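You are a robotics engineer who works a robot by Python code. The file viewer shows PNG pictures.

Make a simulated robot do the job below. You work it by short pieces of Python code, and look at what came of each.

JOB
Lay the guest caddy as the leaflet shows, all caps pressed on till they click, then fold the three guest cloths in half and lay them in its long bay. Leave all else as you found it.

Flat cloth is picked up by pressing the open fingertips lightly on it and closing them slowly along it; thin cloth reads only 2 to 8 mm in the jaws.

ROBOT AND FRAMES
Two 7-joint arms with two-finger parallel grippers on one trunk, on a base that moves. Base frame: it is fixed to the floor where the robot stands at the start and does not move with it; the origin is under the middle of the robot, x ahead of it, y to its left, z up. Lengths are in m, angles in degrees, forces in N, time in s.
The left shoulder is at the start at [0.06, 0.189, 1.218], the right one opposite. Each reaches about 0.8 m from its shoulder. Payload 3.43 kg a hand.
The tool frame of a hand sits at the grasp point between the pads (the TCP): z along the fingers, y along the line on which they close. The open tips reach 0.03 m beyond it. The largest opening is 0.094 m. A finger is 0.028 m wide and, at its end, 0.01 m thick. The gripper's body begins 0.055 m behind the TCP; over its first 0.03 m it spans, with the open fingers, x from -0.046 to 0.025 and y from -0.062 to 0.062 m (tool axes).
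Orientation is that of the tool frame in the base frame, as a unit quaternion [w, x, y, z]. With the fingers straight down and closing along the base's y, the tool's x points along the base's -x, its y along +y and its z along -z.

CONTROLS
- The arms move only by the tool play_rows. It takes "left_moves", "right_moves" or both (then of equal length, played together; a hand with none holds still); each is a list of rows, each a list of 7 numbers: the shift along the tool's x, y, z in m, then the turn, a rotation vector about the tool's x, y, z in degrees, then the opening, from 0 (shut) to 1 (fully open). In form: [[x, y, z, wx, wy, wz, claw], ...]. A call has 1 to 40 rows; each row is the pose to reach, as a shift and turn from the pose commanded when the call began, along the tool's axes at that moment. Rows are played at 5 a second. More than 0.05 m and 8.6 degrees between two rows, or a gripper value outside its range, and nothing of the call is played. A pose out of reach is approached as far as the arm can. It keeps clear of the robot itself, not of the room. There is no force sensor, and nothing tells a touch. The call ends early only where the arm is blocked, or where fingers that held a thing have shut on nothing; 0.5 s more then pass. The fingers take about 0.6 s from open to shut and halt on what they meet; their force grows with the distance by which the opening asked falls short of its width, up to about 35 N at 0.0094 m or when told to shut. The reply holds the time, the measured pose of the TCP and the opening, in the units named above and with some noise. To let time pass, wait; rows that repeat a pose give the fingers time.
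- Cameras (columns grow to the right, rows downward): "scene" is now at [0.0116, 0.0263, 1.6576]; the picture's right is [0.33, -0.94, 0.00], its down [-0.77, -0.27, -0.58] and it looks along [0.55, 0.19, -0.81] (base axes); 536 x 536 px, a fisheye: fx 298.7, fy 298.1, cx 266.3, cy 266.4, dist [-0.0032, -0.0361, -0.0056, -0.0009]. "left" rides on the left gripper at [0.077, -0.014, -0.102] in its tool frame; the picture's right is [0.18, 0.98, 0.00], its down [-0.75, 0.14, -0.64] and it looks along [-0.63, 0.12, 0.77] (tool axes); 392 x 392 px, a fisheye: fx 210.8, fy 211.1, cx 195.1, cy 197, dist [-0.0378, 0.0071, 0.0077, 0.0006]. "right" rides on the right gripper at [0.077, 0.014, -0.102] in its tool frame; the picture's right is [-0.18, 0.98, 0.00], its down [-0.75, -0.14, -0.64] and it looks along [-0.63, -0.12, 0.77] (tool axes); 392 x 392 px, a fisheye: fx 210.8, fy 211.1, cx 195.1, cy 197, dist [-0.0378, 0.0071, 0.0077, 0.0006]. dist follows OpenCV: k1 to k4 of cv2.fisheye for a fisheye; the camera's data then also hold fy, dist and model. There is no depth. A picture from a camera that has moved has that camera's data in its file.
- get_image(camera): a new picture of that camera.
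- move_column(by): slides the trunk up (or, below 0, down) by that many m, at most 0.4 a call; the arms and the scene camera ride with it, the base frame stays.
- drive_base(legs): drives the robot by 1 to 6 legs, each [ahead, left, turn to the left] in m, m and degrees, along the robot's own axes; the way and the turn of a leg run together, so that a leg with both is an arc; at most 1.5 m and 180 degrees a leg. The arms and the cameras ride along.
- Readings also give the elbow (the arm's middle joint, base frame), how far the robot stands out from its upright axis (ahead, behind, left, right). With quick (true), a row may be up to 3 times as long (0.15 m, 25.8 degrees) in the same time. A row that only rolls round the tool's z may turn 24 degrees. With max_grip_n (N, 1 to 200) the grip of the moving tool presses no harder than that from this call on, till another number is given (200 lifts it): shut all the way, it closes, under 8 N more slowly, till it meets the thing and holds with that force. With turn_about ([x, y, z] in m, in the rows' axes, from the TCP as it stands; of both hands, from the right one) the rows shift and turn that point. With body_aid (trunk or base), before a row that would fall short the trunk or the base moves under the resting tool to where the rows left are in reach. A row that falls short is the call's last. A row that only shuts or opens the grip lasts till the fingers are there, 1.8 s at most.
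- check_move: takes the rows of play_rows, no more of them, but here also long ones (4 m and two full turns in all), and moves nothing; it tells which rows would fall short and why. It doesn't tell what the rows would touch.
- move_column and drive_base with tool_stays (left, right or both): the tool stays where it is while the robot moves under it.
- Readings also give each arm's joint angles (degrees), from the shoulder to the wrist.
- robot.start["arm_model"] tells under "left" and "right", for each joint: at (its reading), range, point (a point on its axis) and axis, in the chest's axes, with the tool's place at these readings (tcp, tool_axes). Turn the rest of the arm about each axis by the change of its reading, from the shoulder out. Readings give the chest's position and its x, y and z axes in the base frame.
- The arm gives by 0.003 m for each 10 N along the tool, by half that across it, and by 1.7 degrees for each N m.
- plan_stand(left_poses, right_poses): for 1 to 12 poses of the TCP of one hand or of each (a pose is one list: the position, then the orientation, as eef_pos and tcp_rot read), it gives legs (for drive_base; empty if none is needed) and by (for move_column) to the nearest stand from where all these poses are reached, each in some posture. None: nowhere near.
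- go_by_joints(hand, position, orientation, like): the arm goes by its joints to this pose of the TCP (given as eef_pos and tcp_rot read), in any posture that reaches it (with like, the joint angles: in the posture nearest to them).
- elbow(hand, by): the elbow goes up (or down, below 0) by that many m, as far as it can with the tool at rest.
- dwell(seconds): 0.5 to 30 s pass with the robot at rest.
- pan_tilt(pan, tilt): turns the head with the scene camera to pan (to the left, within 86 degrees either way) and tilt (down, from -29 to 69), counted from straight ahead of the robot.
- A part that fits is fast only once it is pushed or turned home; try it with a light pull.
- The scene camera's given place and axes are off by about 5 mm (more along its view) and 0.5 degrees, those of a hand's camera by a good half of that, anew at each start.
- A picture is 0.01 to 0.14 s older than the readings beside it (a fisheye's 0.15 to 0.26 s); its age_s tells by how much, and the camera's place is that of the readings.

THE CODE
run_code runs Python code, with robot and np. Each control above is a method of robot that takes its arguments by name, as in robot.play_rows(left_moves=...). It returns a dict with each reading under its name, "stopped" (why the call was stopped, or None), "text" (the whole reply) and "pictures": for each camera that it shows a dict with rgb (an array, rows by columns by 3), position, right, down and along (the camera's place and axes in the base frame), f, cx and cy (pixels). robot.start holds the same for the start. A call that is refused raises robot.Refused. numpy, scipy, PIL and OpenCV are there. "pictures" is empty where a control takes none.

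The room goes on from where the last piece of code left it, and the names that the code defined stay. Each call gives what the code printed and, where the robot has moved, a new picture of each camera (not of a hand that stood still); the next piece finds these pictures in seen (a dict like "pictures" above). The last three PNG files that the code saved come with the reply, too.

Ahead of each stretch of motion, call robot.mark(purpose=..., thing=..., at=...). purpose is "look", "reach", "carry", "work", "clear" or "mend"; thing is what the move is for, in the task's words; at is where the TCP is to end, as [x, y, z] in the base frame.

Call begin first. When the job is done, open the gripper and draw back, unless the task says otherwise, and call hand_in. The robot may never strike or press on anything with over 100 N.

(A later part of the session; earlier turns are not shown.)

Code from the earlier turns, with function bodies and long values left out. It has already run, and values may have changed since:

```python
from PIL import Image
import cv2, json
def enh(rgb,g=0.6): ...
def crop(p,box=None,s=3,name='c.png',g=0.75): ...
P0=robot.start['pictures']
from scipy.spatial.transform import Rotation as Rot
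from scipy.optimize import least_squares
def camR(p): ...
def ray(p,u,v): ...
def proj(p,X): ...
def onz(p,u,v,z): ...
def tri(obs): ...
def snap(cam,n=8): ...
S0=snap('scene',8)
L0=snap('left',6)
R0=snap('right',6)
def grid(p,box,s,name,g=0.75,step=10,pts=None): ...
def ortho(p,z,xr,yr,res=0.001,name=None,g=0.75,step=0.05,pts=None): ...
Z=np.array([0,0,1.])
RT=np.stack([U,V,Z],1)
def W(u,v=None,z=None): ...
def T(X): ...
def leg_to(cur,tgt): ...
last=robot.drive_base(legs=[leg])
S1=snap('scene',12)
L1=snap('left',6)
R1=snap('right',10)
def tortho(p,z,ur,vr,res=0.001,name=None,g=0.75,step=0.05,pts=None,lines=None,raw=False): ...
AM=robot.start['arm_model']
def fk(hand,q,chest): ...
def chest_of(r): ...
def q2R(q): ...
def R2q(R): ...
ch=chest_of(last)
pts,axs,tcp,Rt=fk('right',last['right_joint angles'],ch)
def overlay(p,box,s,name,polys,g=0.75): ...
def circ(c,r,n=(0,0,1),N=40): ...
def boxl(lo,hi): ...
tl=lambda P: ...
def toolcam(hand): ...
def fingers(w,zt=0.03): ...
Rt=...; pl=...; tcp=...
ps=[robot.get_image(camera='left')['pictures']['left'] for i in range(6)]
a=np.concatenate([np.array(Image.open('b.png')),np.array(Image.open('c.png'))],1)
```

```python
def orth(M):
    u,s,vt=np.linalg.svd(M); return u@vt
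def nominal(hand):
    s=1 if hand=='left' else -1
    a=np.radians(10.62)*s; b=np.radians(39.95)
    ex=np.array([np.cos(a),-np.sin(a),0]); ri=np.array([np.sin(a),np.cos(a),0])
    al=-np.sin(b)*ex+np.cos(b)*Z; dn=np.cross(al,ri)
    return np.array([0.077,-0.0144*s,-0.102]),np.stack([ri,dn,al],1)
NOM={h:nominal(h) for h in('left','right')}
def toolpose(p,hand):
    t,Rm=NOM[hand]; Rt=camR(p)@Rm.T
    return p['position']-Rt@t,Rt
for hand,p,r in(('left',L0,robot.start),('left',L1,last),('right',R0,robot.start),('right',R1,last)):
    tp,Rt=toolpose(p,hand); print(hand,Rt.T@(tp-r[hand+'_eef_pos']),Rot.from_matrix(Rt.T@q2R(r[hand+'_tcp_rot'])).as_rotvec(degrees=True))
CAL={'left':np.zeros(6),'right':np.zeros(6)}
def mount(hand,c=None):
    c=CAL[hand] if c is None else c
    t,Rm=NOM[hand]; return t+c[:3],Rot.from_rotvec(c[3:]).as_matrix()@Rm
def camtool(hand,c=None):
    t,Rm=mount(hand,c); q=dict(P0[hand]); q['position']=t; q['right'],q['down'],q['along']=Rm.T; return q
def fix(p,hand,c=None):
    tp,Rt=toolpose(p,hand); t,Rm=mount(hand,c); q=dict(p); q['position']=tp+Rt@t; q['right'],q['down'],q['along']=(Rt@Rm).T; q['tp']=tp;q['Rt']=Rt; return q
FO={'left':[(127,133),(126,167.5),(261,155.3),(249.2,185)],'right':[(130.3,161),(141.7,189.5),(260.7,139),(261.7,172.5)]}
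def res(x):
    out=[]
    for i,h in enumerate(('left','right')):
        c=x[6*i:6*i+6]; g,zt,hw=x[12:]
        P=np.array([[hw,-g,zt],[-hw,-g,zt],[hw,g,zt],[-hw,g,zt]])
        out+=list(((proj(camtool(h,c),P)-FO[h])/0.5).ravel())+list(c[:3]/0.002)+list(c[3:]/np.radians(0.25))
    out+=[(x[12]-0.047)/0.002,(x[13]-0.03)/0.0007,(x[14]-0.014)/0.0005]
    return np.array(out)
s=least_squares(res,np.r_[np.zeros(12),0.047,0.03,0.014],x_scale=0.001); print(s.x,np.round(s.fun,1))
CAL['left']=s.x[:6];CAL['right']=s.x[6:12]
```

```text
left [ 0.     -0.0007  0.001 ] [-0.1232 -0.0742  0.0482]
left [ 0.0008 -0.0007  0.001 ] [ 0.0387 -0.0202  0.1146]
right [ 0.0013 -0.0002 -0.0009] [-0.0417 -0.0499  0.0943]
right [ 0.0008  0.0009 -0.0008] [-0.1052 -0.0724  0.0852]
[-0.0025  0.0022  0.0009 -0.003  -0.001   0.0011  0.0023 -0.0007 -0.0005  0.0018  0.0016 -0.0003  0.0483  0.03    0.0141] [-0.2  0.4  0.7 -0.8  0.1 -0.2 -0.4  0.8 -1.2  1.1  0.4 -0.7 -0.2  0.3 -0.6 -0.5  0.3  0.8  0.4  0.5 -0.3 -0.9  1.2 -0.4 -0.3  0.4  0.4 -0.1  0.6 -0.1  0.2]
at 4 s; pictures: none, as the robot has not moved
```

```python
ZT=0.86
def HR(yaw,tilt,roll=0):
    ps,ta=np.radians(yaw),np.radians(tilt)
    f=np.array([-np.sin(ps),np.cos(ps),0]); z=f*np.sin(ta)-Z*np.cos(ta); y=np.array([-np.cos(ps),-np.sin(ps),0])
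    R=np.stack([np.cross(y,z),y,z],1)
    if roll: R=Rot.from_rotvec(f*np.radians(roll)).as_matrix()@R
    return RT@R
GD=0.018
def pose(g,yaw,tilt,roll=0,d=GD):
    R=HR(yaw,tilt,roll); return W(g)-R[:,2]*d,R
def ik(hand,q0,pos,R,chest,it=30):
    q=np.array(q0,float); rg=np.array(AM[hand]['range'])
    for i in range(it):
        pts,axs,tcp,Rt=fk(hand,q,chest)
        e=np.r_[pos-tcp,0.3*Rot.from_matrix(R@Rt.T).as_rotvec()]
        if np.linalg.norm(e)<2e-4: break
        J=np.concatenate([np.cross(axs,tcp-pts),0.3*axs],1).T
        for k in range(2):
            dq=np.degrees(J.T@np.linalg.solve(J@J.T+1e-4*np.eye(6),e))
            bad=((q+dq<rg[:,0])|(q+dq>rg[:,1]))
            if not bad.any(): break
            J[:,bad]=0
        q=np.clip(q+dq*min(1,15/np.abs(dq).max()),rg[:,0],rg[:,1])
    return q,np.linalg.norm(e)
def sd_box(P,c,h,yaw=0):
    a=np.radians(yaw); D=P-np.array(c); D=np.stack([np.cos(a)*D[:,0]+np.sin(a)*D[:,1],-np.sin(a)*D[:,0]+np.cos(a)*D[:,1],D[:,2]],1)
    q=np.abs(D)-h; return np.linalg.norm(np.maximum(q,0),axis=1)+np.minimum(q.max(1),0)
def sd_cyl(P,c,r,z0,z1):
    q=np.stack([np.hypot(P[:,0]-c[0],P[:,1]-c[1])-r,np.abs(P[:,2]-(z0+z1)/2)-(z1-z0)/2],1)
    return np.linalg.norm(np.maximum(q,0),axis=1)+np.minimum(q.max(1),0)
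OB={'pink':dict(c=[0.106,0.452],r=0.017,z=[ZT,ZT+0.095]),'tumbler':dict(c=[0.19,0.44],r=0.028,z=[ZT,ZT+0.085]),
 'yellow':dict(c=[0.272,0.533],h=[0.017,0.017],yaw=-35,z=[ZT,ZT+0.09]),'blue':dict(c=[0.268,0.367],h=[0.011,0.025],yaw=0,z=[ZT,ZT+0.088]),
 'jar':dict(c=[0.072,0.368],r=0.022,z=[ZT,ZT+0.055]),'dish':dict(c=[0.168,0.325],h=[0.038,0.027],yaw=-8,z=[ZT,ZT+0.035]),
 'soap':dict(c=[0.505,0.535],h=[0.03,0.02],yaw=-8,z=[ZT,ZT+0.025]),'lid':dict(c=[0.097,0.523],r=0.023,z=[ZT,ZT+0.016]),
 'pcap':dict(c=[0.17,0.54],r=0.011,z=[ZT,ZT+0.018]),'bcap':dict(c=[0.335,0.535],r=0.011,z=[ZT,ZT+0.018]),'ycap':dict(c=[0.075,0.308],r=0.013,z=[ZT,ZT+0.018]),
 'block':dict(c=[0.412,0.391],h=[0.11,0.093],yaw=0,z=[ZT,ZT+0.027]),
 'bayL':dict(c=[0.519,0.391],h=[0.003,0.093],yaw=0,z=[ZT,ZT+0.055]),'bayR':dict(c=[0.817,0.391],h=[0.003,0.093],yaw=0,z=[ZT,ZT+0.055]),
 'bayF':dict(c=[0.668,0.301],h=[0.152,0.003],yaw=0,z=[ZT,ZT+0.055]),'bayB':dict(c=[0.668,0.481],h=[0.152,0.003],yaw=0,z=[ZT,ZT+0.055]),
 'ledge':dict(c=[0.242,0.51],h=[0.235,0.09],yaw=0,z=[1.19,1.22]),'leaflet':dict(c=[0.242,0.52],h=[0.215,0.08],yaw=0,z=[1.2,1.5]),
 'wall':dict(c=[0.4,0.683],h=[1,0.1],yaw=0,z=[0,2]),'rwall':dict(c=[0.925,0],h=[0.1,1],yaw=0,z=[0,2]),'table':dict(c=[0.412,0.29],h=[0.412,0.29],yaw=0,z=[0.8,ZT])}
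def sdo(o,P):
    if 'r' in o: return sd_cyl(P,o['c'],o['r'],*o['z'])
    return sd_box(P,[*o['c'],np.mean(o['z'])],np.array([*o['h'],(o['z'][1]-o['z'][0])/2]),o['yaw'])
def gridpts(xs,ys,zs): return np.array(np.meshgrid(xs,ys,zs)).reshape(3,-1).T
def parts(hand,pos,R,w,q=None,chest=None):
    s=1 if hand=='left' else -1; out={}
    F=np.concatenate([gridpts([-.014,0,.014],[w/2,w/2+.011],[.03,.021,.012]),gridpts([-.014,0,.014],[w/2,w/2+.018],np.linspace(-.055,.01,7))])
    out['finger']=(np.concatenate([F,F*[1,-1,1]])@R.T+pos,0)
    out['body']=(gridpts(np.linspace(-.046,.025,7),np.linspace(-.062,.062,11),[-.055,-.07,-.085,-.1])@R.T+pos,0)
    out['cam']=(np.array([[.077,-.0144*s,-.102],[.082,-.015*s,-.11],[.06,-.011*s,-.12]])@R.T+pos,0.02)
    out['wrist']=(gridpts([0],[0],np.linspace(-.11,-.205,8))@R.T+pos,0.042)
    if q is not None:
        pts,axs,tcp,Rt=fk(hand,q,chest)
        out['fore']=(np.linspace(pts[5],pts[4],12),0.038); out['elbow']=(np.linspace(pts[4],pts[3],5),0.058)
    return out
def clear(hand,pos,R,w,q=None,chest=None,skip=(),held=None):
    d={}; pr=parts(hand,pos,R,w,q,chest)
    if held is not None: pr['held']=(held@R.T+pos,0)
    for k,(P,r) in pr.items():
        Pt=T(P)
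        for n,o in OB.items():
            if n in skip: continue
            d[(k,n)]=sdo(o,Pt).min()-r
    return d
CMD={}; OPEN={'left':1.0,'right':1.0}
def sync():
    for h in('left','right'): CMD[h]=toolpose(robot.get_image(camera=h)['pictures'][h],h)
sync()
from scipy.interpolate import PchipInterpolator
from scipy.spatial.transform import Slerp
def path(hand,wps,v=0.036,wv=7.0,n=None,start=None,vend=None):
    """wps: (pos,R,opening_m or None); one flowing curve through them, eased at both ends"""
    p0,R0_=CMD[hand] if start is None else start[:2]; o0=OPEN[hand]*0.094 if start is None else start[2]
    Ps=[p0];Rs=[R0_];Os=[o0]
    for w in wps: Ps.append(np.array(w[0]));Rs.append(w[1]);Os.append(Os[-1] if len(w)<3 or w[2] is None else w[2])
    Ps=np.array(Ps); rr=Rot.from_matrix(np.array(Rs))
    seg=np.maximum(np.maximum(np.linalg.norm(np.diff(Ps,axis=0),axis=1)/v,np.degrees((rr[:-1].inv()*rr[1:]).magnitude())/wv),0.3)
    s=np.r_[0,np.cumsum(seg)]
    Pt=PchipInterpolator(s,T(Ps)); sl=Slerp(s,rr)
    N=n or int(np.ceil(s[-1]+1.2))
    while True:
        tt=(np.arange(N*20)+.5)/20; vel=np.minimum(1,np.minimum(tt/1.0,(N-tt)/1.6)+0.05); c=np.cumsum(vel)[19::20]; c=np.minimum(c/c[-1]*s[-1],s[-1])
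        out=[(W(Pt(x)),sl(x).as_matrix(),float(np.interp(x,s,Os))) for x in c]
        pp=np.array([p0]+[o[0] for o in out]); r2=Rot.from_matrix(np.array([R0_]+[o[1] for o in out]))
        if n or (np.linalg.norm(np.diff(pp,axis=0),axis=1).max()<0.048 and np.degrees((r2[:-1].inv()*r2[1:]).magnitude()).max()<8.3): return out
        N+=1
def rows(hand,pl):
    p0,R0_=CMD[hand]
    return [[float(x) for x in np.r_[R0_.T@(p-p0),Rot.from_matrix(R0_.T@R).as_rotvec(degrees=True),np.clip(o/0.094,0,1)]] for p,R,o in pl]
def check(hand,pl,skip=(),held=None,lim=0.03,q=None):
    ch=chest_of(last); q=np.array(last[hand+'_joint angles']) if q is None else q; best={}; em=0
    for i,(p,R,o) in enumerate(pl):
        q,e=ik(hand,q,p,R,ch); em=max(em,e)
        for k,d in clear(hand,p,R,o,q,ch,skip,held).items():
            if k not in best or d<best[k][0]: best[k]=(d,i)
    print(hand,len(pl),'rows; ik err %.4f'%em,'q',np.round(q),'|',', '.join('%s-%s %.0f@%d'%(k[0],k[1],d*1000,i) for k,(d,i) in sorted(best.items(),key=lambda a:a[1][0]) if d<lim))
    return q
LOG=[]
def play(left=None,right=None,**kw):
    global last
    a={}
    if left is not None and right is not None:
        n=max(len(left),len(right)); left=left+[left[-1]]*(n-len(left)); right=right+[right[-1]]*(n-len(right))
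    if left is not None: a['left_moves']=rows('left',left)
    if right is not None: a['right_moves']=rows('right',right)
    last=robot.play_rows(**a,**kw); LOG.append(last['text'])
    for h,pl in(('left',left),('right',right)):
        if pl is None: continue
        CMD[h]=(pl[-1][0],pl[-1][1]); OPEN[h]=float(np.clip(pl[-1][2]/0.094,0,1))
        pc=last['pictures'].get(h) or robot.get_image(camera=h)['pictures'][h]
        tp,Rt=toolpose(pc,h)
        print(h,'t',last['time_s'],'G',T(tp+Rt[:,2]*GD),'err mm',np.round(RT.T@(tp-CMD[h][0])*1000,1),'deg',np.round(RT.T@Rot.from_matrix(Rt@CMD[h][1].T).as_rotvec(degrees=True),1),'w',last[h+'_gripper_width'],'q',last[h+'_joint angles'])
    ex={k:v for k,v in last.items() if k not in robot.start and k!='pictures'}
    if last['stopped'] or ex: print('!!',last['stopped'],ex)
    return last
def mark(purpose,thing,pl):
    robot.mark(purpose=purpose,thing=thing,at=[float(x) for x in (pl[-1][0] if isinstance(pl,list) else pl)])
def hs(hand,n=6): return fix(snap(hand,n),hand)
def wire(o):
    if 'r' in o: return [W(circ([*o['c'],z],o['r'])) for z in o['z']]
    a=np.radians(o['yaw']); B=boxl([-o['h'][0],-o['h'][1],o['z'][0]],[o['h'][0],o['h'][1],o['z'][1]])
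    return [W(B@Rot.from_rotvec([0,0,a]).as_matrix().T+[*o['c'],0])]
items=['pink','tumbler','yellow','blue','jar','dish','soap','lid','pcap','bcap','ycap','block']
pl=[(w,(255,0,0)) for n in items for w in wire(OB[n])]
overlay(S1,(200,230,380,345),7,'a.png',pl); overlay(S0,(140,200,280,335),7,'b.png',pl); overlay(fix(L0,'left'),(110,95,280,240),6,'c.png',pl);
print(T(CMD['left'][0]),T(CMD['right'][0]))
```

```text
[-0.0107  0.1191  1.0236] [0.5178 0.2483 1.1045]
at 4 s; pictures: a.png, b.png, c.png
```

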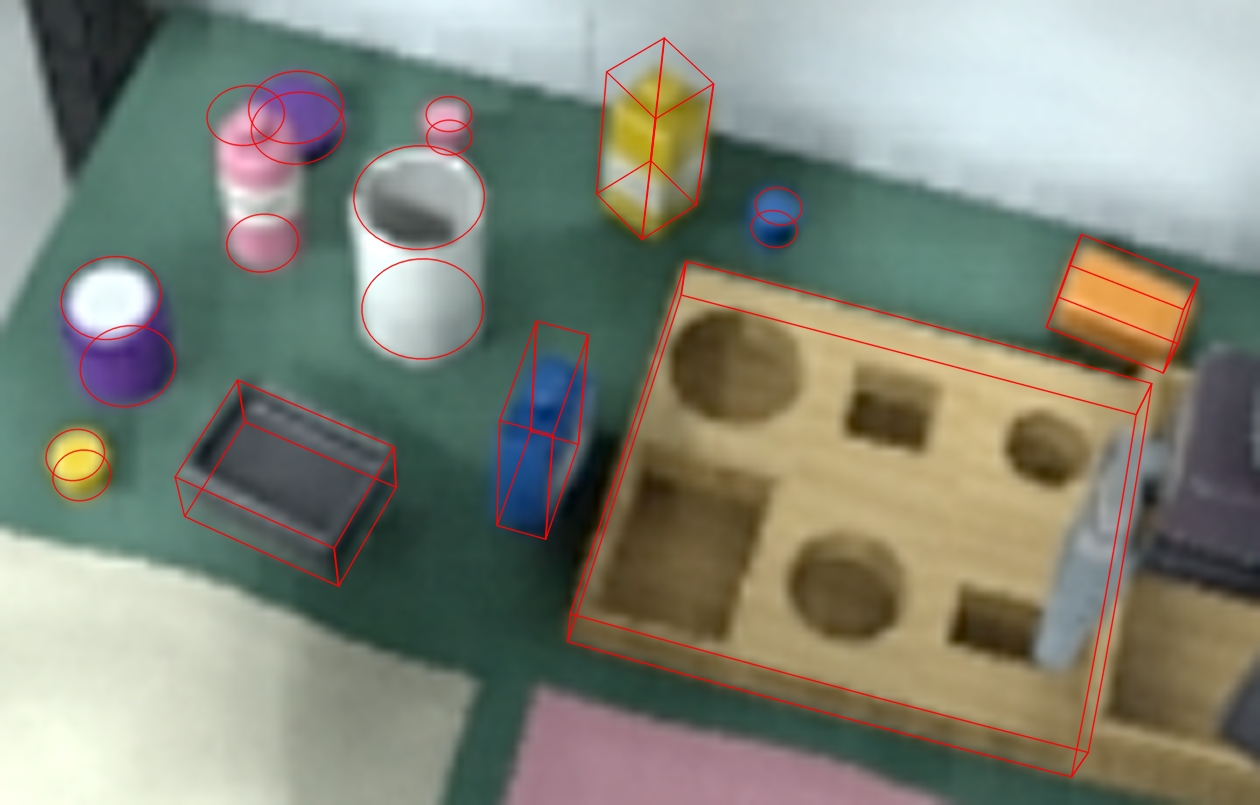

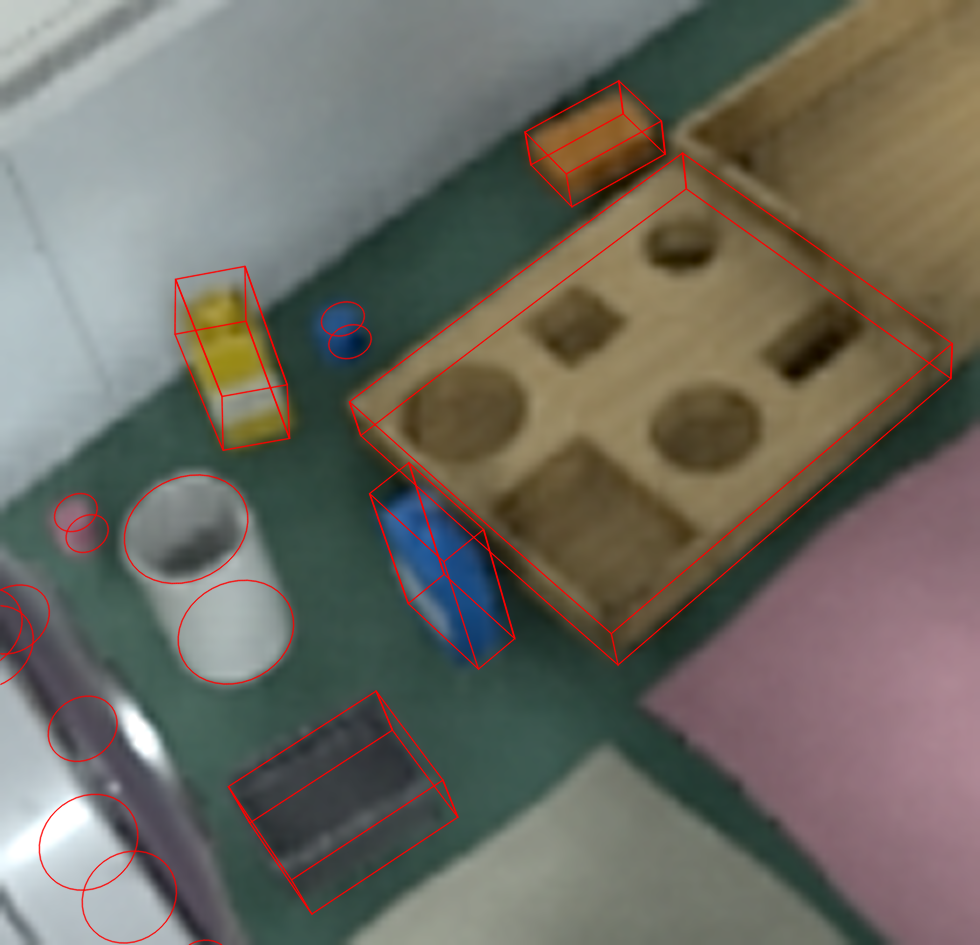

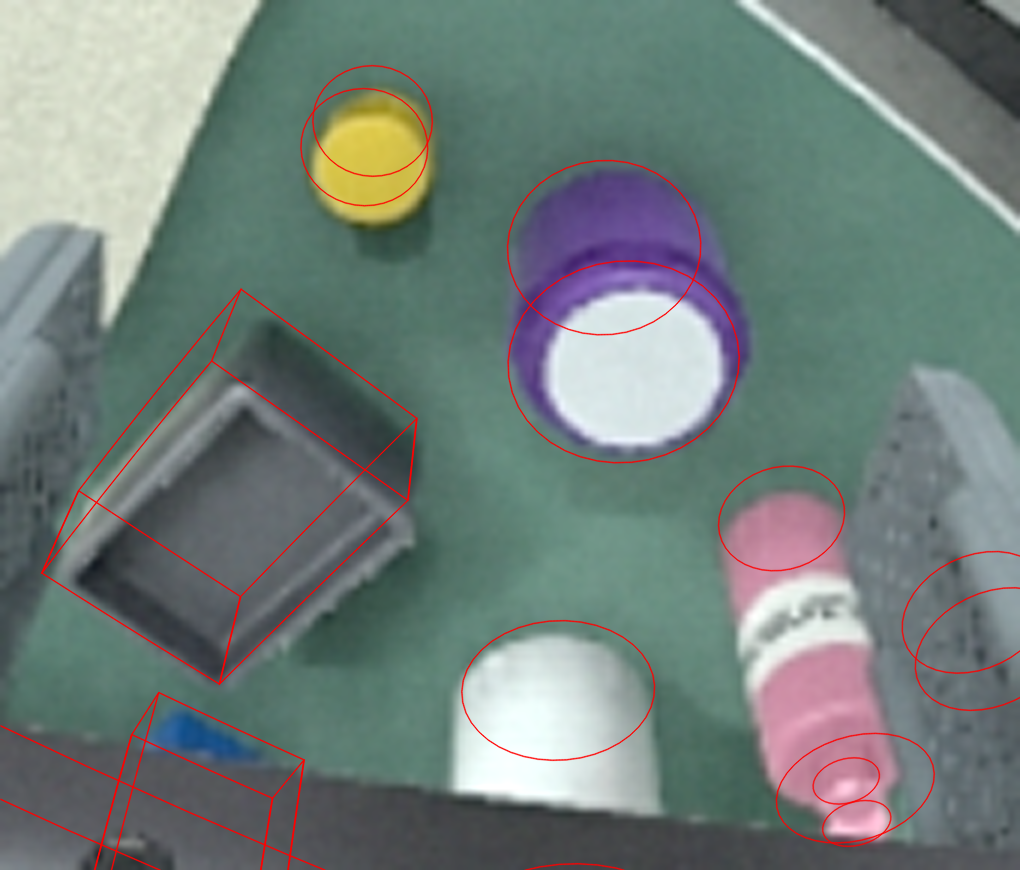

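```python
def virt(hand,pos,R):
    t,Rm=mount(hand); q=dict(P0[hand]); q['position']=pos+R@t; q['right'],q['down'],q['along']=(R@Rm).T; return q
HOLE={'pink':[0.48,0.437],'yellow':[0.409,0.437],'tumbler':[0.338,0.437],'blue':[0.48,0.345],'jar':[0.409,0.345],'dish':[0.338,0.345]}
for g,yaw,tilt in [((0.63,0.37,1.0),90,25),((0.63,0.38,1.0),85,30),((0.62,0.38,0.99),90,30),((0.63,0.36,0.99),75,32)]:
    p,R=pose(g,yaw,tilt); c=virt('right',p,R); print(g,yaw,tilt,T(c['position']))
    print({k:(np.round(proj(c,W(*v,0.887))).tolist(),np.round(proj(c,W(*v,0.95))).tolist()) for k,v in HOLE.items()})
    pr=path('right',[(p,R,0.094)]); check('right',pr,lim=0.06)
plL=path('left',[(*pose((0.07,0.30,1.02),0,14),0.075),(*pose((0.108,0.42,0.985),0,22),0.06)])
check('left',plL,lim=0.06)
print(robot.check_move(left_moves=rows('left',plL))['text']); print(robot.check_move(right_moves=rows('right',pr))['text'])
```

```text
(0.63, 0.37, 1.0) 90 25 [0.7528 0.3563 1.0757]
{'pink': ([165.0, 168.0], [166.0, 204.0]), 'yellow': ([176.0, 188.0], [177.0, 220.0]), 'tumbler': ([184.0, 203.0], [186.0, 230.0]), 'blue': ([222.0, 159.0], [228.0, 196.0]), 'jar': ([224.0, 181.0], [229.0, 213.0]), 'dish': ([226.0, 197.0], [230.0, 225.0])}
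right 15 rows; ik err 0.0001 q [  17.   33.   24.   89.   33.   47. -134.] | cam-rwall 47@14, wrist-rwall 59@14
(0.63, 0.38, 1.0) 85 30 [0.7573 0.3551 1.0647]
{'pink': ([178.0, 157.0], [181.0, 194.0]), 'yellow': ([190.0, 175.0], [193.0, 207.0]), 'tumbler': ([199.0, 189.0], [202.0, 216.0]), 'blue': ([235.0, 146.0], [243.0, 183.0]), 'jar': ([238.0, 166.0], [244.0, 198.0]), 'dish': ([240.0, 181.0], [245.0, 209.0])}
right 15 rows; ik err 0.0002 q [  19.   34.   27.   85.   39.   50. -135.] | cam-rwall 42@14, wrist-rwall 42@14, fore-rwall 46@14
(0.62, 0.38, 0.99) 90 30 [0.749  0.3663 1.0547]
{'pink': ([168.0, 160.0], [170.0, 198.0]), 'yellow': ([179.0, 179.0], [181.0, 212.0]), 'tumbler': ([186.0, 192.0], [189.0, 221.0]), 'blue': ([228.0, 150.0], [235.0, 189.0]), 'jar': ([229.0, 171.0], [234.0, 204.0]), 'dish': ([229.0, 186.0], [234.0, 215.0])}
right 15 rows; ik err 0.0002 q [  17.   36.   27.   84.   37.   51. -137.] | cam-rwall 50@14, wrist-rwall 51@14, fore-rwall 55@14
(0.63, 0.36, 0.99) 75 32 [0.7531 0.3128 1.0502]
{'pink': ([184.0, 161.0], [187.0, 198.0]), 'yellow': ([201.0, 176.0], [205.0, 208.0]), 'tumbler': ([213.0, 187.0], [217.0, 215.0]), 'blue': ([239.0, 145.0], [247.0, 184.0]), 'jar': ([248.0, 164.0], [255.0, 197.0]), 'dish': ([254.0, 177.0], [260.0, 206.0])}
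right 13 rows; ik err 0.0002 q [  22.   25.   40.   86.   48.   45. -137.] | wrist-rwall 39@12, fore-rwall 43@12, cam-rwall 46@12, finger-bayF 57@12, elbow-rwall 58@12
left 11 rows; ik err 0.0000 q [ 18.  23.  35.  95.  47.   8. -63.] | finger-pink 28@10, finger-tumbler 32@10, wrist-ledge 35@10, fore-ledge 46@10, wrist-leaflet 57@10, finger-jar 58@10
every row is in reach
every row is in reach
at 4 s; pictures: scene
```

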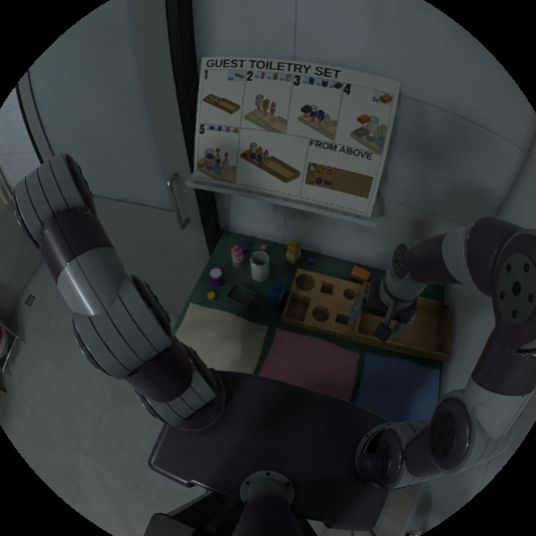

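```python
plR=path('right',[(*pose((0.63,0.378,0.995),87,27),0.094)]); check('right',plR,lim=0.06)
plL=path('left',[(*pose((0.07,0.30,1.02),0,14),0.075),(*pose((0.108,0.42,0.985),0,22),0.06)],n=len(plR))
mark('reach','pink bottle',plL)
play(plL,plR)
L2=hs('left',8); R2=hs('right',12); S2=snap('scene',8)
pl=[(w,(255,0,0)) for n in items for w in wire(OB[n])]
overlay(L2,(40,20,340,260),4,'a.png',pl); overlay(R2,(110,100,300,250),6,'b.png',pl);
```

```text
right 15 rows; ik err 0.0001 q [  18.   34.   25.   87.   36.   48. -134.] | cam-rwall 45@14, wrist-rwall 52@14, fore-rwall 56@14
left t 7.9 G [0.1086 0.4198 0.9858] err mm [ 0.6 -0.2  0.8] deg [ 0.1 -0.   0.1] w 0.061 q [18.4, 21.4, 37.2, 93.8, 45.9, 8.8, -61.2]
right t 7.9 G [0.6308 0.3772 0.9958] err mm [ 0.8 -0.8  0.8] deg [-0.1  0.1 -0.3] w 0.094 q [18.1, 32.6, 27.8, 85.5, 36.0, 48.2, -133.9]
!! None {"left joints allow a turn about the tool's z of": [140.0, -280.0], "right joints allow a turn about the tool's z of": [310.0, -40.0]}
at 8 s; pictures: scene, right, left, a.png, b.png
```

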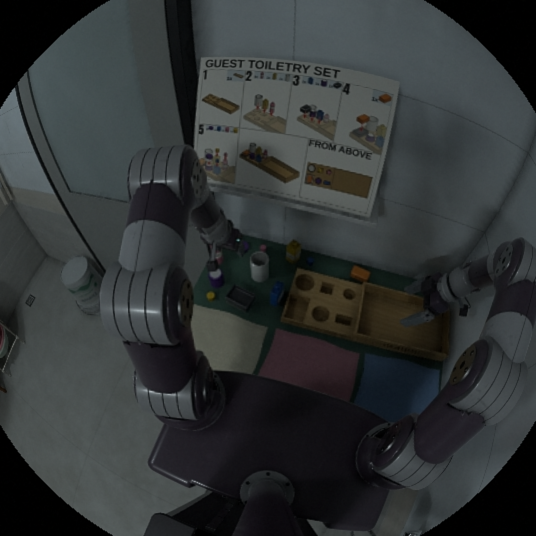

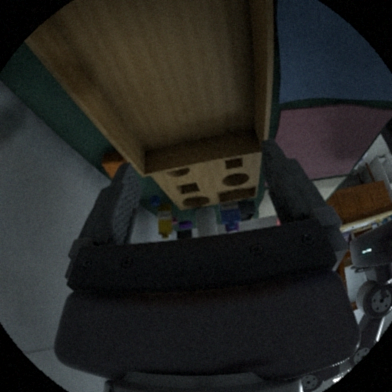

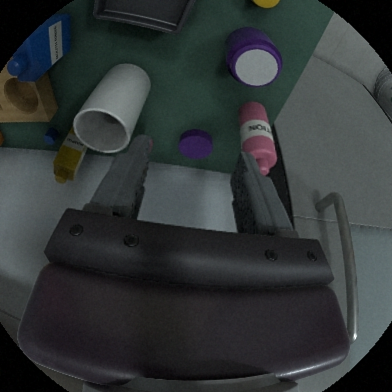

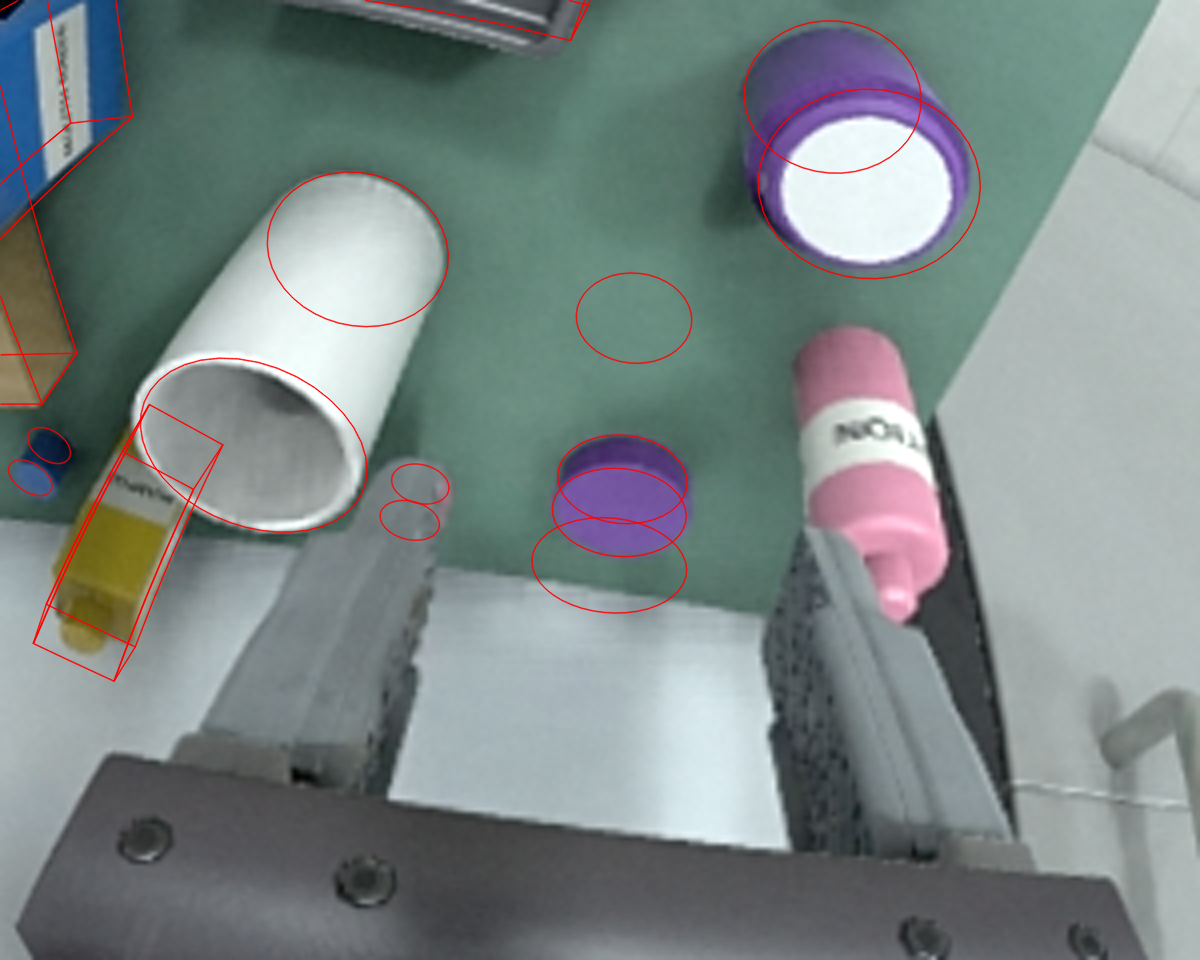

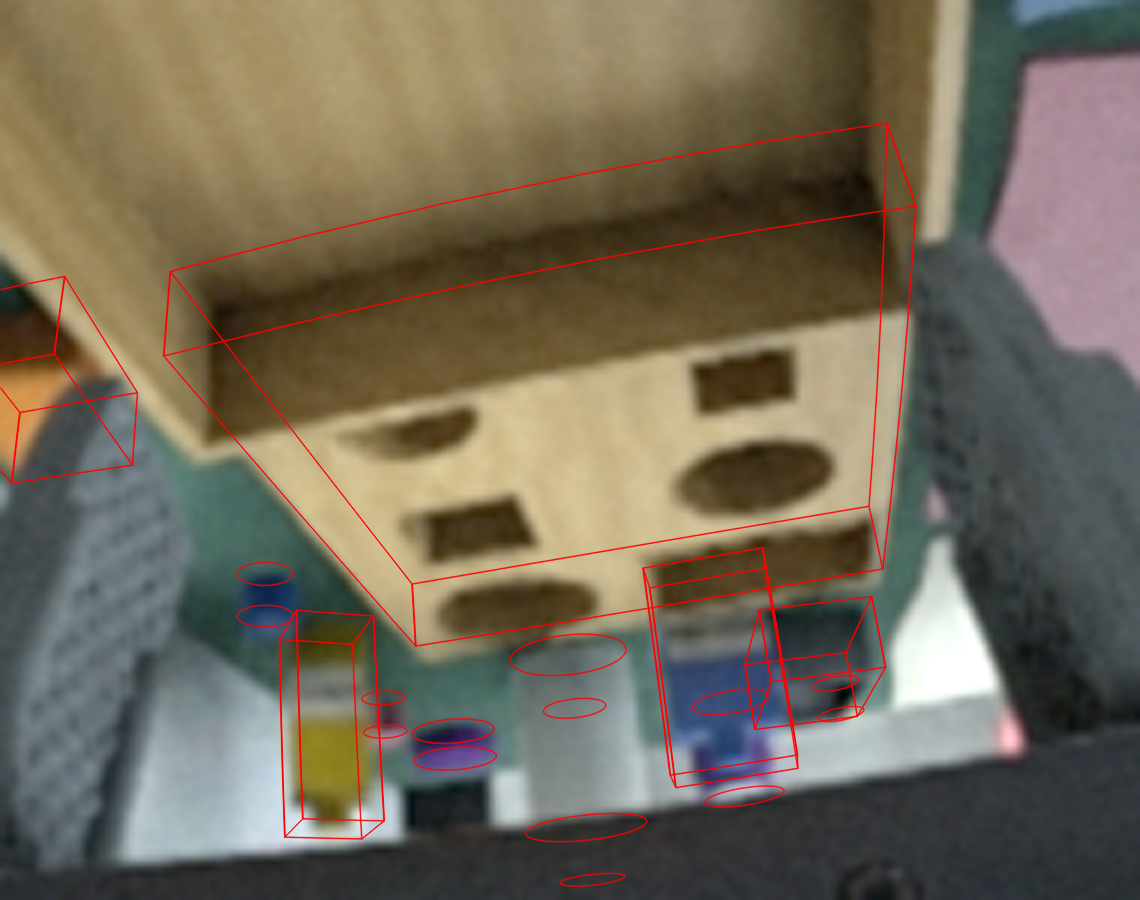

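```python
print(T(onz(L2,251.5,111,ZT)))
crop(S2,(185,200,330,330),7,'a.png')
L3=hs('left',8)
grid(L3,(200,10,310,190),6,'b.png')
crop(L3,None,3,'c.png')
```

```text
[0.0391 0.4515 0.86  ]
at 8 s; pictures: a.png, b.png, c.png
```

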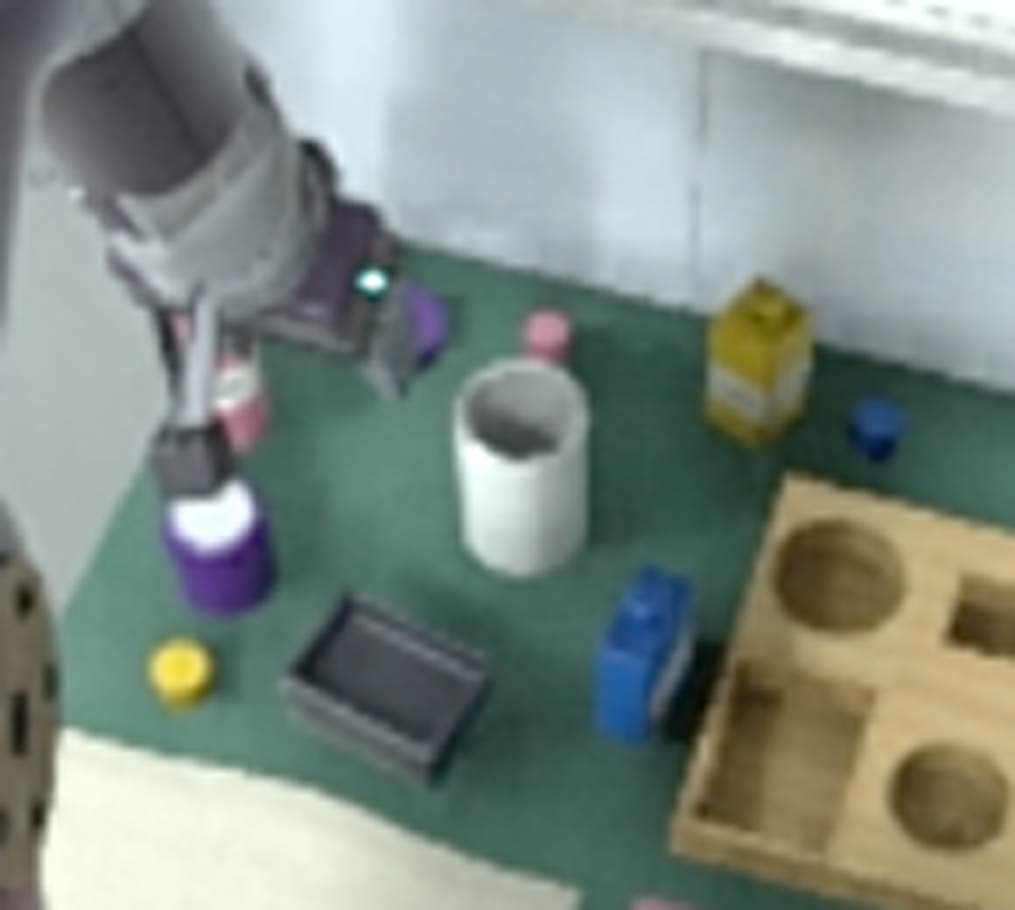

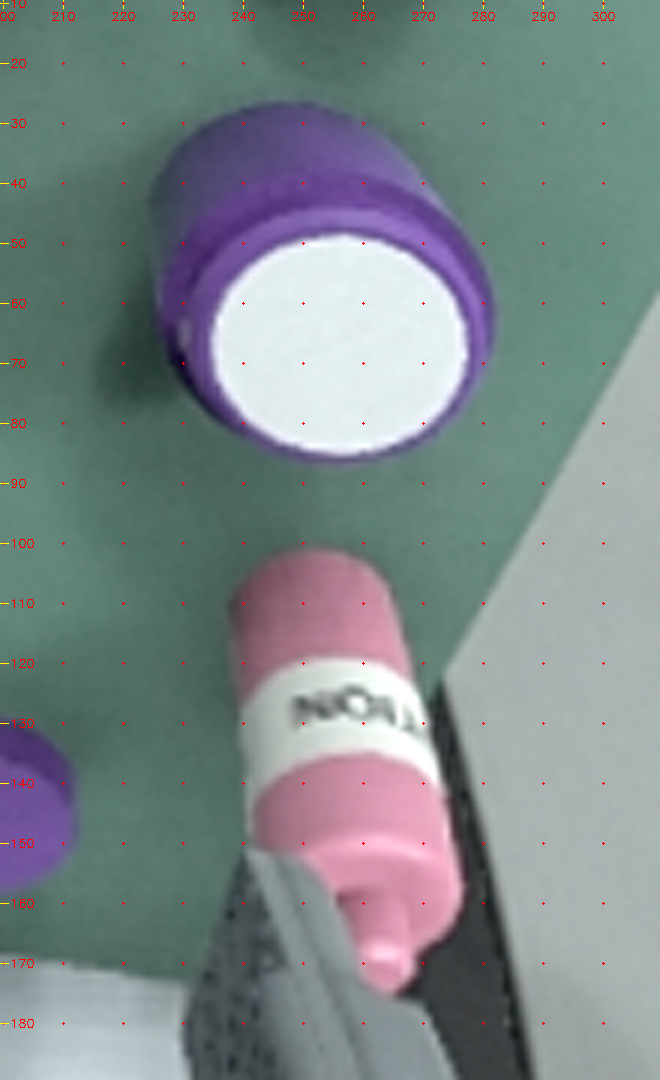

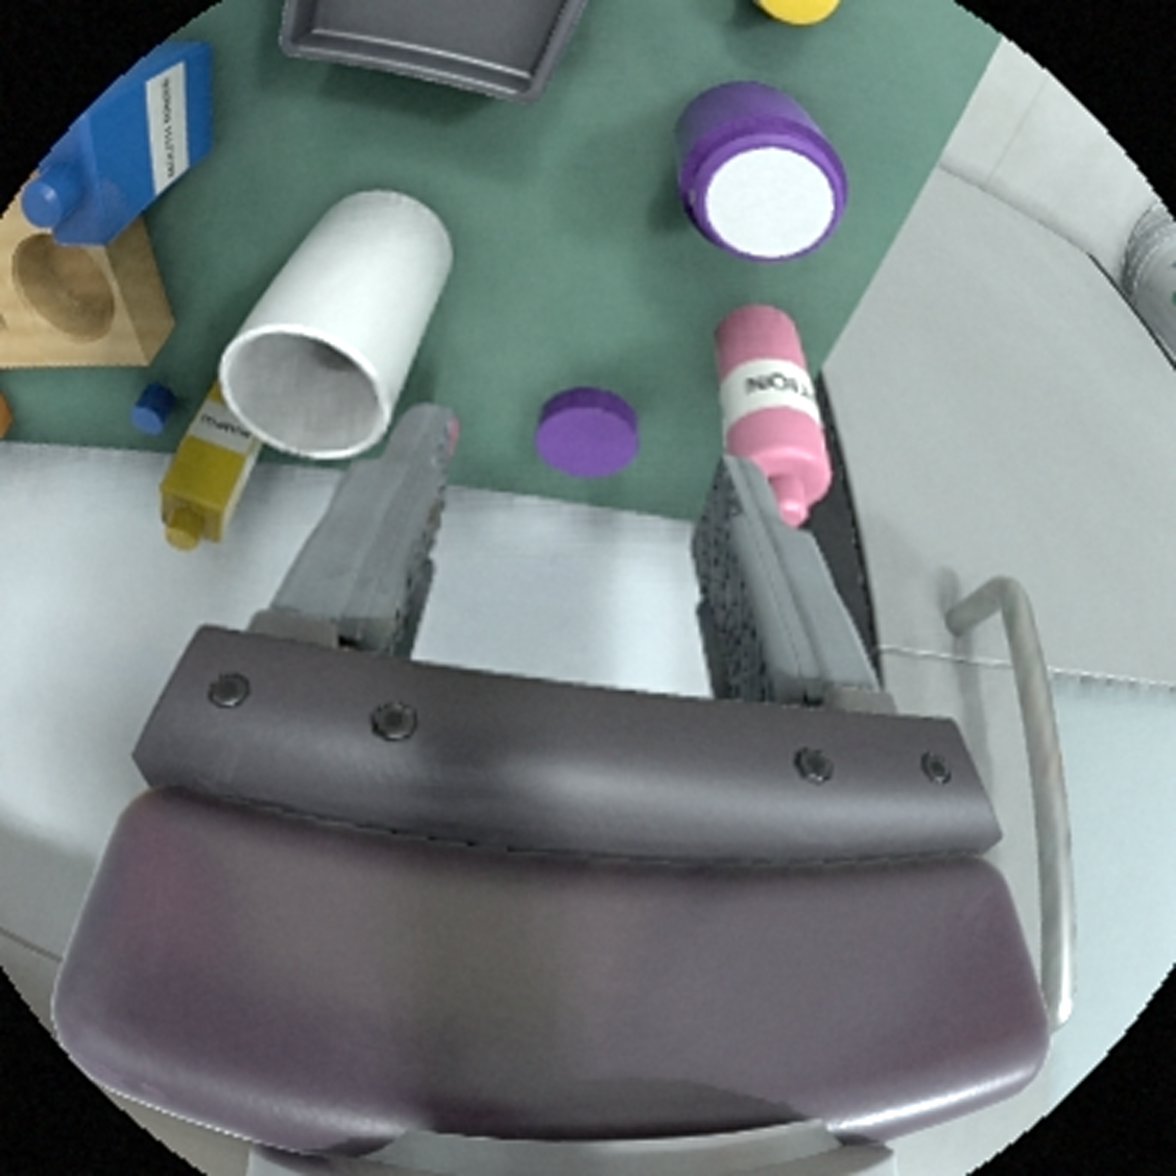

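```python
from scipy.ndimage import map_coordinates, gaussian_filter
def cyl_edges(c,r,z0,z1,cam,N=36,top=True,bottom=True,ns=8):
    """returns points and tangents (table frame)"""
    a0=np.arctan2(cam[1]-c[1],cam[0]-c[0]); d=np.hypot(cam[1]-c[1],cam[0]-c[0]); da=np.arccos(min(r/d,0.999))
    P=[];D=[]
    def arc(t,z): P.append(np.stack([c[0]+r*np.cos(t),c[1]+r*np.sin(t),np.full_like(t,z)],1)); D.append(np.stack([-np.sin(t),np.cos(t),0*t],1))
    if top: arc(a0+np.arange(N)*2*np.pi/N,z1)
    if bottom: arc(a0+np.linspace(-da,da,N//2),z0)
    for s in(-1,1):
        t=a0+s*da; zz=z0+(z1-z0)*(np.arange(ns)+.5)/ns
        P.append(np.stack([np.full(ns,c[0]+r*np.cos(t)),np.full(ns,c[1]+r*np.sin(t)),zz],1)); D.append(np.tile(Z,(ns,1)))
    return np.concatenate(P),np.concatenate(D)
def ring(c,r,z,N=40):
    t=np.arange(N)*2*np.pi/N
    return np.stack([c[0]+r*np.cos(t),c[1]+r*np.sin(t),np.full_like(t,z)],1),np.stack([-np.sin(t),np.cos(t),0*t],1)
def segs(L,n=8):
    P=[];D=[]
    for a,b in L:
        t=(0.1+0.8*(np.arange(n)+.5)/n)[:,None]; P.append(a+(b-a)*t); D.append(np.tile((b-a)/np.linalg.norm(b-a),(n,1)))
    return np.concatenate(P),np.concatenate(D)
def corners(c,h,yaw,z):
    a=np.radians(yaw); Rr=np.array([[np.cos(a),-np.sin(a)],[np.sin(a),np.cos(a)]])
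    q=np.array([[-1,-1],[1,-1],[1,1],[-1,1]])*h@Rr.T+c
    return np.c_[q,np.full(4,z)]
def rect(c,h,yaw,z,n=8):
    A=corners(c,h,yaw,z); return segs([(A[i],A[(i+1)%4]) for i in range(4)],n)
def box_edges(c,h,yaw,z0,z1,n=8):
    A=corners(c,h,yaw,z0);B=corners(c,h,yaw,z1)
    return segs([(A[i],A[(i+1)%4]) for i in range(4)]+[(B[i],B[(i+1)%4]) for i in range(4)]+[(A[i],B[i]) for i in range(4)],n)
def cat(*e): return np.concatenate([a[0] for a in e]),np.concatenate([a[1] for a in e])
def hand_sdf(P,tp,Rt,w):
    Q=(W(P)-tp)@Rt; Q2=Q.copy(); Q2[:,1]=np.abs(Q2[:,1])
    return np.minimum.reduce([sd_box(Q2,[0,w/2+.0065,.02],np.array([.0155,.0075,.012])),sd_box(Q2,[0,w/2+.010,-.022],np.array([.0155,.0105,.036])),sd_box(Q,[-.008,0,-.08],np.array([.038,.055,.027]))])
def visible(p,P,solids,own=None):
    cam=T(p['position']); d=cam-P; L=np.linalg.norm(d,axis=1,keepdims=True); d=d/L
    ts=np.r_[np.arange(0.002,0.03,0.002),np.arange(0.03,0.25,0.004)]
    Q=(P[:,None]+d[:,None]*np.minimum(ts[None,:,None],L[:,None]-0.01)).reshape(-1,3); ok=np.ones(len(P),bool)
    for o in solids: ok&=sdo(o,Q).reshape(len(P),-1).min(1)>0.001
    for o in (own or []): ok&=sdo(o,Q).reshape(len(P),-1).min(1)>-0.0004
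    for hnd in p.get('hands',[]): ok&=hand_sdf(Q,*hnd).reshape(len(P),-1).min(1)>0
    return ok
def feat(p):
    if 'F' not in p:
        p['F']=gaussian_filter(np.sqrt(p['rgb'].astype(float)+2),(0.6,0.6,0))
    return p['F']
def search(p,uv,n,rad):
    F=feat(p); ts=np.arange(-rad-.5,rad+.51,0.25)
    Q=uv[:,None]+n[:,None]*ts[None,:,None]
    pr=np.stack([map_coordinates(F[...,k],[Q[...,1],Q[...,0]],order=3,mode='nearest') for k in range(3)],-1)
    g=np.linalg.norm(pr[:,4:]-pr[:,:-4],axis=2); tt=ts[2:-2]
    i=np.argmax(g*np.exp(-0.5*(tt/(1.2*rad))**2),1); ar=np.arange(len(i))
    for k in range(4):
        i=np.clip(i,1,len(tt)-2); i=i+(g[ar,i+1]>g[ar,i])*1-((g[ar,i-1]>g[ar,i])&(g[ar,i+1]<=g[ar,i]))*1
    ok=(i>0)&(i<len(tt)-1); i=np.clip(i,1,len(tt)-2)
    a,b,c=g[ar,i-1],g[ar,i],g[ar,i+1]; o=np.clip(0.5*(a-c)/np.minimum(a-2*b+c,-1e-9),-1,1)
    return tt[i]+0.25*o,b*ok
def fit(model,x0,views,sig,excl=(),rads=(5,3,2,1.5),gmin=0.35,verbose=True,occl=True):
    """model(x,cam,view index)->(P,D,own solids)"""
    x=np.array(x0,float); x0=x.copy(); sig=np.array(sig,float); sol=[o for n,o in OB.items() if n not in excl and n not in('wall','rwall','table','ledge','leaflet')] if occl else []
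    for rad in rads:
        obs=[]
        for k,p in enumerate(views):
            cam=T(p['position']); P,D,own=model(x,cam,k); uv=proj(p,W(P)); t=proj(p,W(P+D*1e-4))-uv; t/=np.linalg.norm(t,axis=1,keepdims=True)+1e-12; n=t[:,::-1]*[1,-1]
            H=p['rgb'].shape[0]; ok=visible(p,P,sol,own)&(uv.min(1)>3)&(uv.max(1)<H-4)&(np.hypot(uv[:,0]-p['cx'],uv[:,1]-p['cy'])<0.57*H)
            o,g=search(p,uv,n,rad); ok&=g>gmin
            obs.append((p,cam,ok,n,uv+n*o[:,None],np.minimum(g/(3*gmin),1)))
        def rs(x): return np.concatenate([(((proj(p,W(model(x,cam,k)[0]))-tg)*n).sum(1)*w)[ok]/0.5 for k,(p,cam,ok,n,tg,w) in enumerate(obs)])
        def f(x):
            r=rs(x); c=max(rad/1.5,1); return np.r_[np.sign(r)*c*np.sqrt(np.log1p((r/c)**2)),(x-x0)/sig]
        s=least_squares(f,x,x_scale=sig); x=s.x
    r=rs(x)*0.5
    if verbose: print(np.round(x,4),'n',len(r),'med px %.2f'%np.median(np.abs(r)),'sd',np.round(np.sqrt(np.diag(np.linalg.inv(s.jac.T@s.jac)))*1000,1))
    FITOBS[:]=[(p,proj(p,W(model(x,cam,k)[0])),tg,ok) for k,(p,cam,ok,n,tg,w) in enumerate(obs)]
    return x
FITOBS=[]
def showfit(name=None,size=420,pad=10):
    ims=[]
    for p,uv,tg,ok in FITOBS:
        q=uv[ok] if ok.sum()>3 else uv; c=(q.min(0)+q.max(0))/2; h=(q.max(0)-q.min(0)).max()/2+pad; s=size/(2*h)
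        M=np.array([[s,0,size/2-s*c[0]],[0,s,size/2-s*c[1]]]); a=enh(np.clip(cv2.warpAffine(p['rgb'].astype(np.float32),M,(size,size),flags=cv2.INTER_CUBIC),0,255),0.7).copy()
        for u,t,k in zip(uv,tg,ok):
            if k: cv2.circle(a,tuple(np.round(M@[*t,1]).astype(int).tolist()),1,(0,255,0),-1)
            if k: cv2.circle(a,tuple(np.round(M@[*u,1]).astype(int).tolist()),1,(255,0,0),-1)
        ims.append(a)
    a=np.concatenate(ims,1)
    if name: Image.fromarray(a).save(name)
    return a
def hs(hand,n=6):
    p=fix(snap(hand,n),hand); p['hands']=[(p['tp'],p['Rt'],last[hand+'_gripper_width'])]; return p
L0f=fix(L0,'left'); L0f['hands']=[(L0f['tp'],L0f['Rt'],0.094)]; L2['hands']=[(L2['tp'],L2['Rt'],0.061)]; R2['hands']=[(R2['tp'],R2['Rt'],0.094)]
R1f=fix(R1,'right'); R1f['hands']=[(R1f['tp'],R1f['Rt'],0.094)]
def m_bottle(x,cam,k=0):  # u v r z0 z1 rn z2
    own=[dict(c=x[:2],r=x[2],z=[x[3],x[4]]),dict(c=x[:2],r=x[5],z=[x[4],x[6]])]
    return (*cat(cyl_edges(x[:2],x[2],x[3],x[4],cam),cyl_edges(x[:2],x[5],x[4],x[6],cam,N=20,bottom=False,ns=3)),own)
def m_cyl(x,cam,k=0): # u v r z0 z1
    return (*cyl_edges(x[:2],x[2],x[3],x[4],cam),[dict(c=x[:2],r=x[2],z=[x[3],x[4]])])
OB['pink']['c']=[0.039,0.452]
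ims=[]
xj=fit(m_bottle,[0.072,0.37,0.022,ZT,ZT+0.04,0.016,ZT+0.05],[L0f,L2],[.01,.01,.004,.01,.015,.004,.015],excl=['jar']); ims.append(showfit())
xt=fit(m_cyl,[0.19,0.44,0.028,ZT,ZT+0.085],[L0f,L2],[.01,.01,.004,.004,.015],excl=['tumbler']); ims.append(showfit())
Image.fromarray(np.concatenate(ims,0)).save('a.png')
xp=fit(m_bottle,[0.039,0.452,0.0155,ZT,ZT+0.07,0.006,ZT+0.088],[L2],[.01,.01,.004,.0002,.015,.004,.015],excl=['pink']); showfit('b.png',700);
```

```text
[0.0721 0.37   0.0232 0.8658 0.9038 0.017  0.9139] n 174 med px 0.26 sd [0.1 0.1 0.1 0.7 0.4 0.1 0.3]
[0.1898 0.4371 0.0274 0.8668 0.9486] n 82 med px 0.34 sd [0.3 0.5 0.2 0.8 0.6]
[0.0382 0.4537 0.0177 0.86   0.9367 0.0074 0.9495] n 49 med px 0.13 sd [0.2 0.4 0.2 0.2 0.4 0.6 2.2]
at 8 s; pictures: a.png, b.png
```

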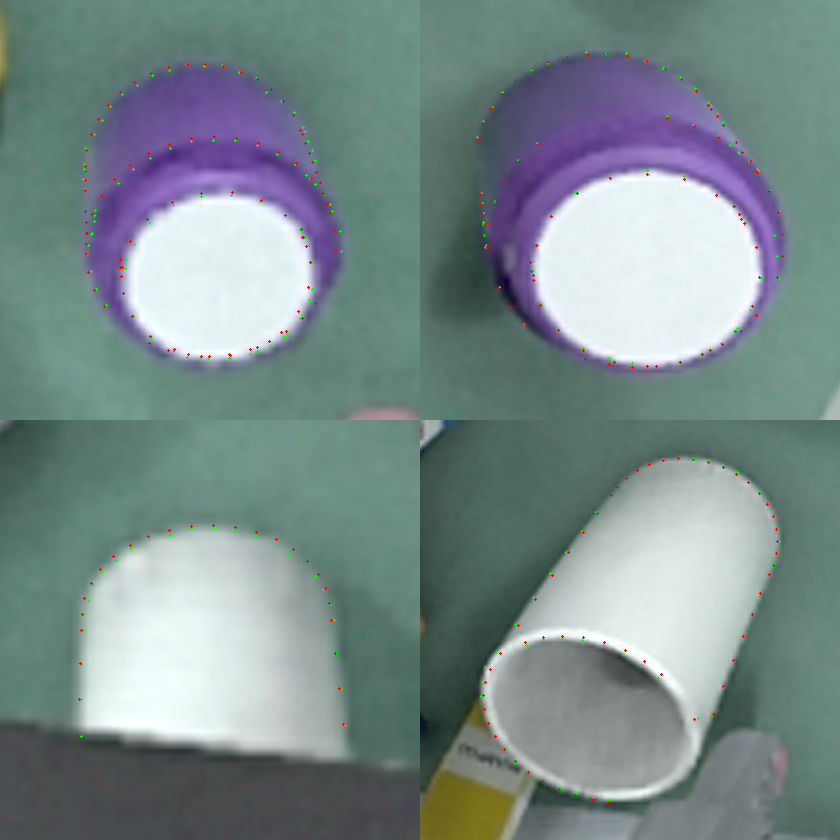

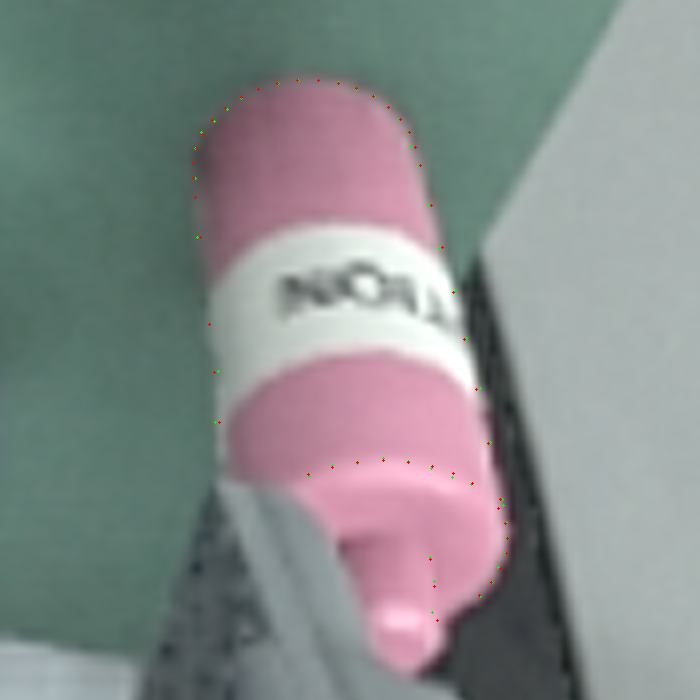

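```python
ZT=0.865
for n,o in OB.items():
    if o['z'][0]==0.86: o['z']=[o['z'][0]+0.005,o['z'][1]+0.005]
OB['table']['z'][1]=ZT
xp=fit(m_bottle,[0.039,0.451,0.017,ZT,0.939,0.0065,0.957],[L2],[.01,.01,.004,.0002,.015,.004,.015],excl=['pink'])
OB['pink'].update(c=list(xp[:2]),r=xp[2],z=[ZT,0.958]); OB['jar'].update(c=list(xj[:2]),r=0.0232,z=[ZT,0.914]); OB['tumbler'].update(c=list(xt[:2]),r=0.0276,z=[ZT,0.949])
pl=path('left',[(*pose((0.045,0.425,0.982),0,22),0.06),(*pose((xp[0],xp[1]-0.006,0.945),0,22),0.06),(*pose((xp[0],xp[1],0.924),0,22),0.058)],v=0.026)
check('left',pl)
mark('reach','pink bottle',pl); play(pl)
L3=hs('left',8)
xp=fit(m_bottle,xp,[L2,L3],[.01,.01,.004,.004,.015,.004,.015],excl=['pink']); showfit('a.png',600);
```

```text
[0.0402 0.4502 0.0173 0.865  0.9399 0.0074 0.957 ] n 48 med px 0.13 sd [ 0.2  0.4  0.2  0.2  0.4  0.9 15. ]
left 7 rows; ik err 0.0001 q [ 26.  38.  37.  76.  46.  13. -69.] | finger-pink 12@6, wrist-ledge 28@4
left t 9.9 G [0.0409 0.4505 0.9252] err mm [0.7 0.4 1.2] deg [-0.1 -0.1  0. ] w 0.058 q [26.0, 37.0, 37.6, 76.0, 45.0, 12.9, -67.2]
!! None {"left joints allow a turn about the tool's z of": [130.0, -270.0]}
[0.0405 0.4492 0.0169 0.8656 0.9403 0.007  0.9562] n 113 med px 0.18 sd [0.1 0.4 0.1 0.6 0.3 0.3 0.7]
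at 10 s; pictures: scene, left, a.png
```

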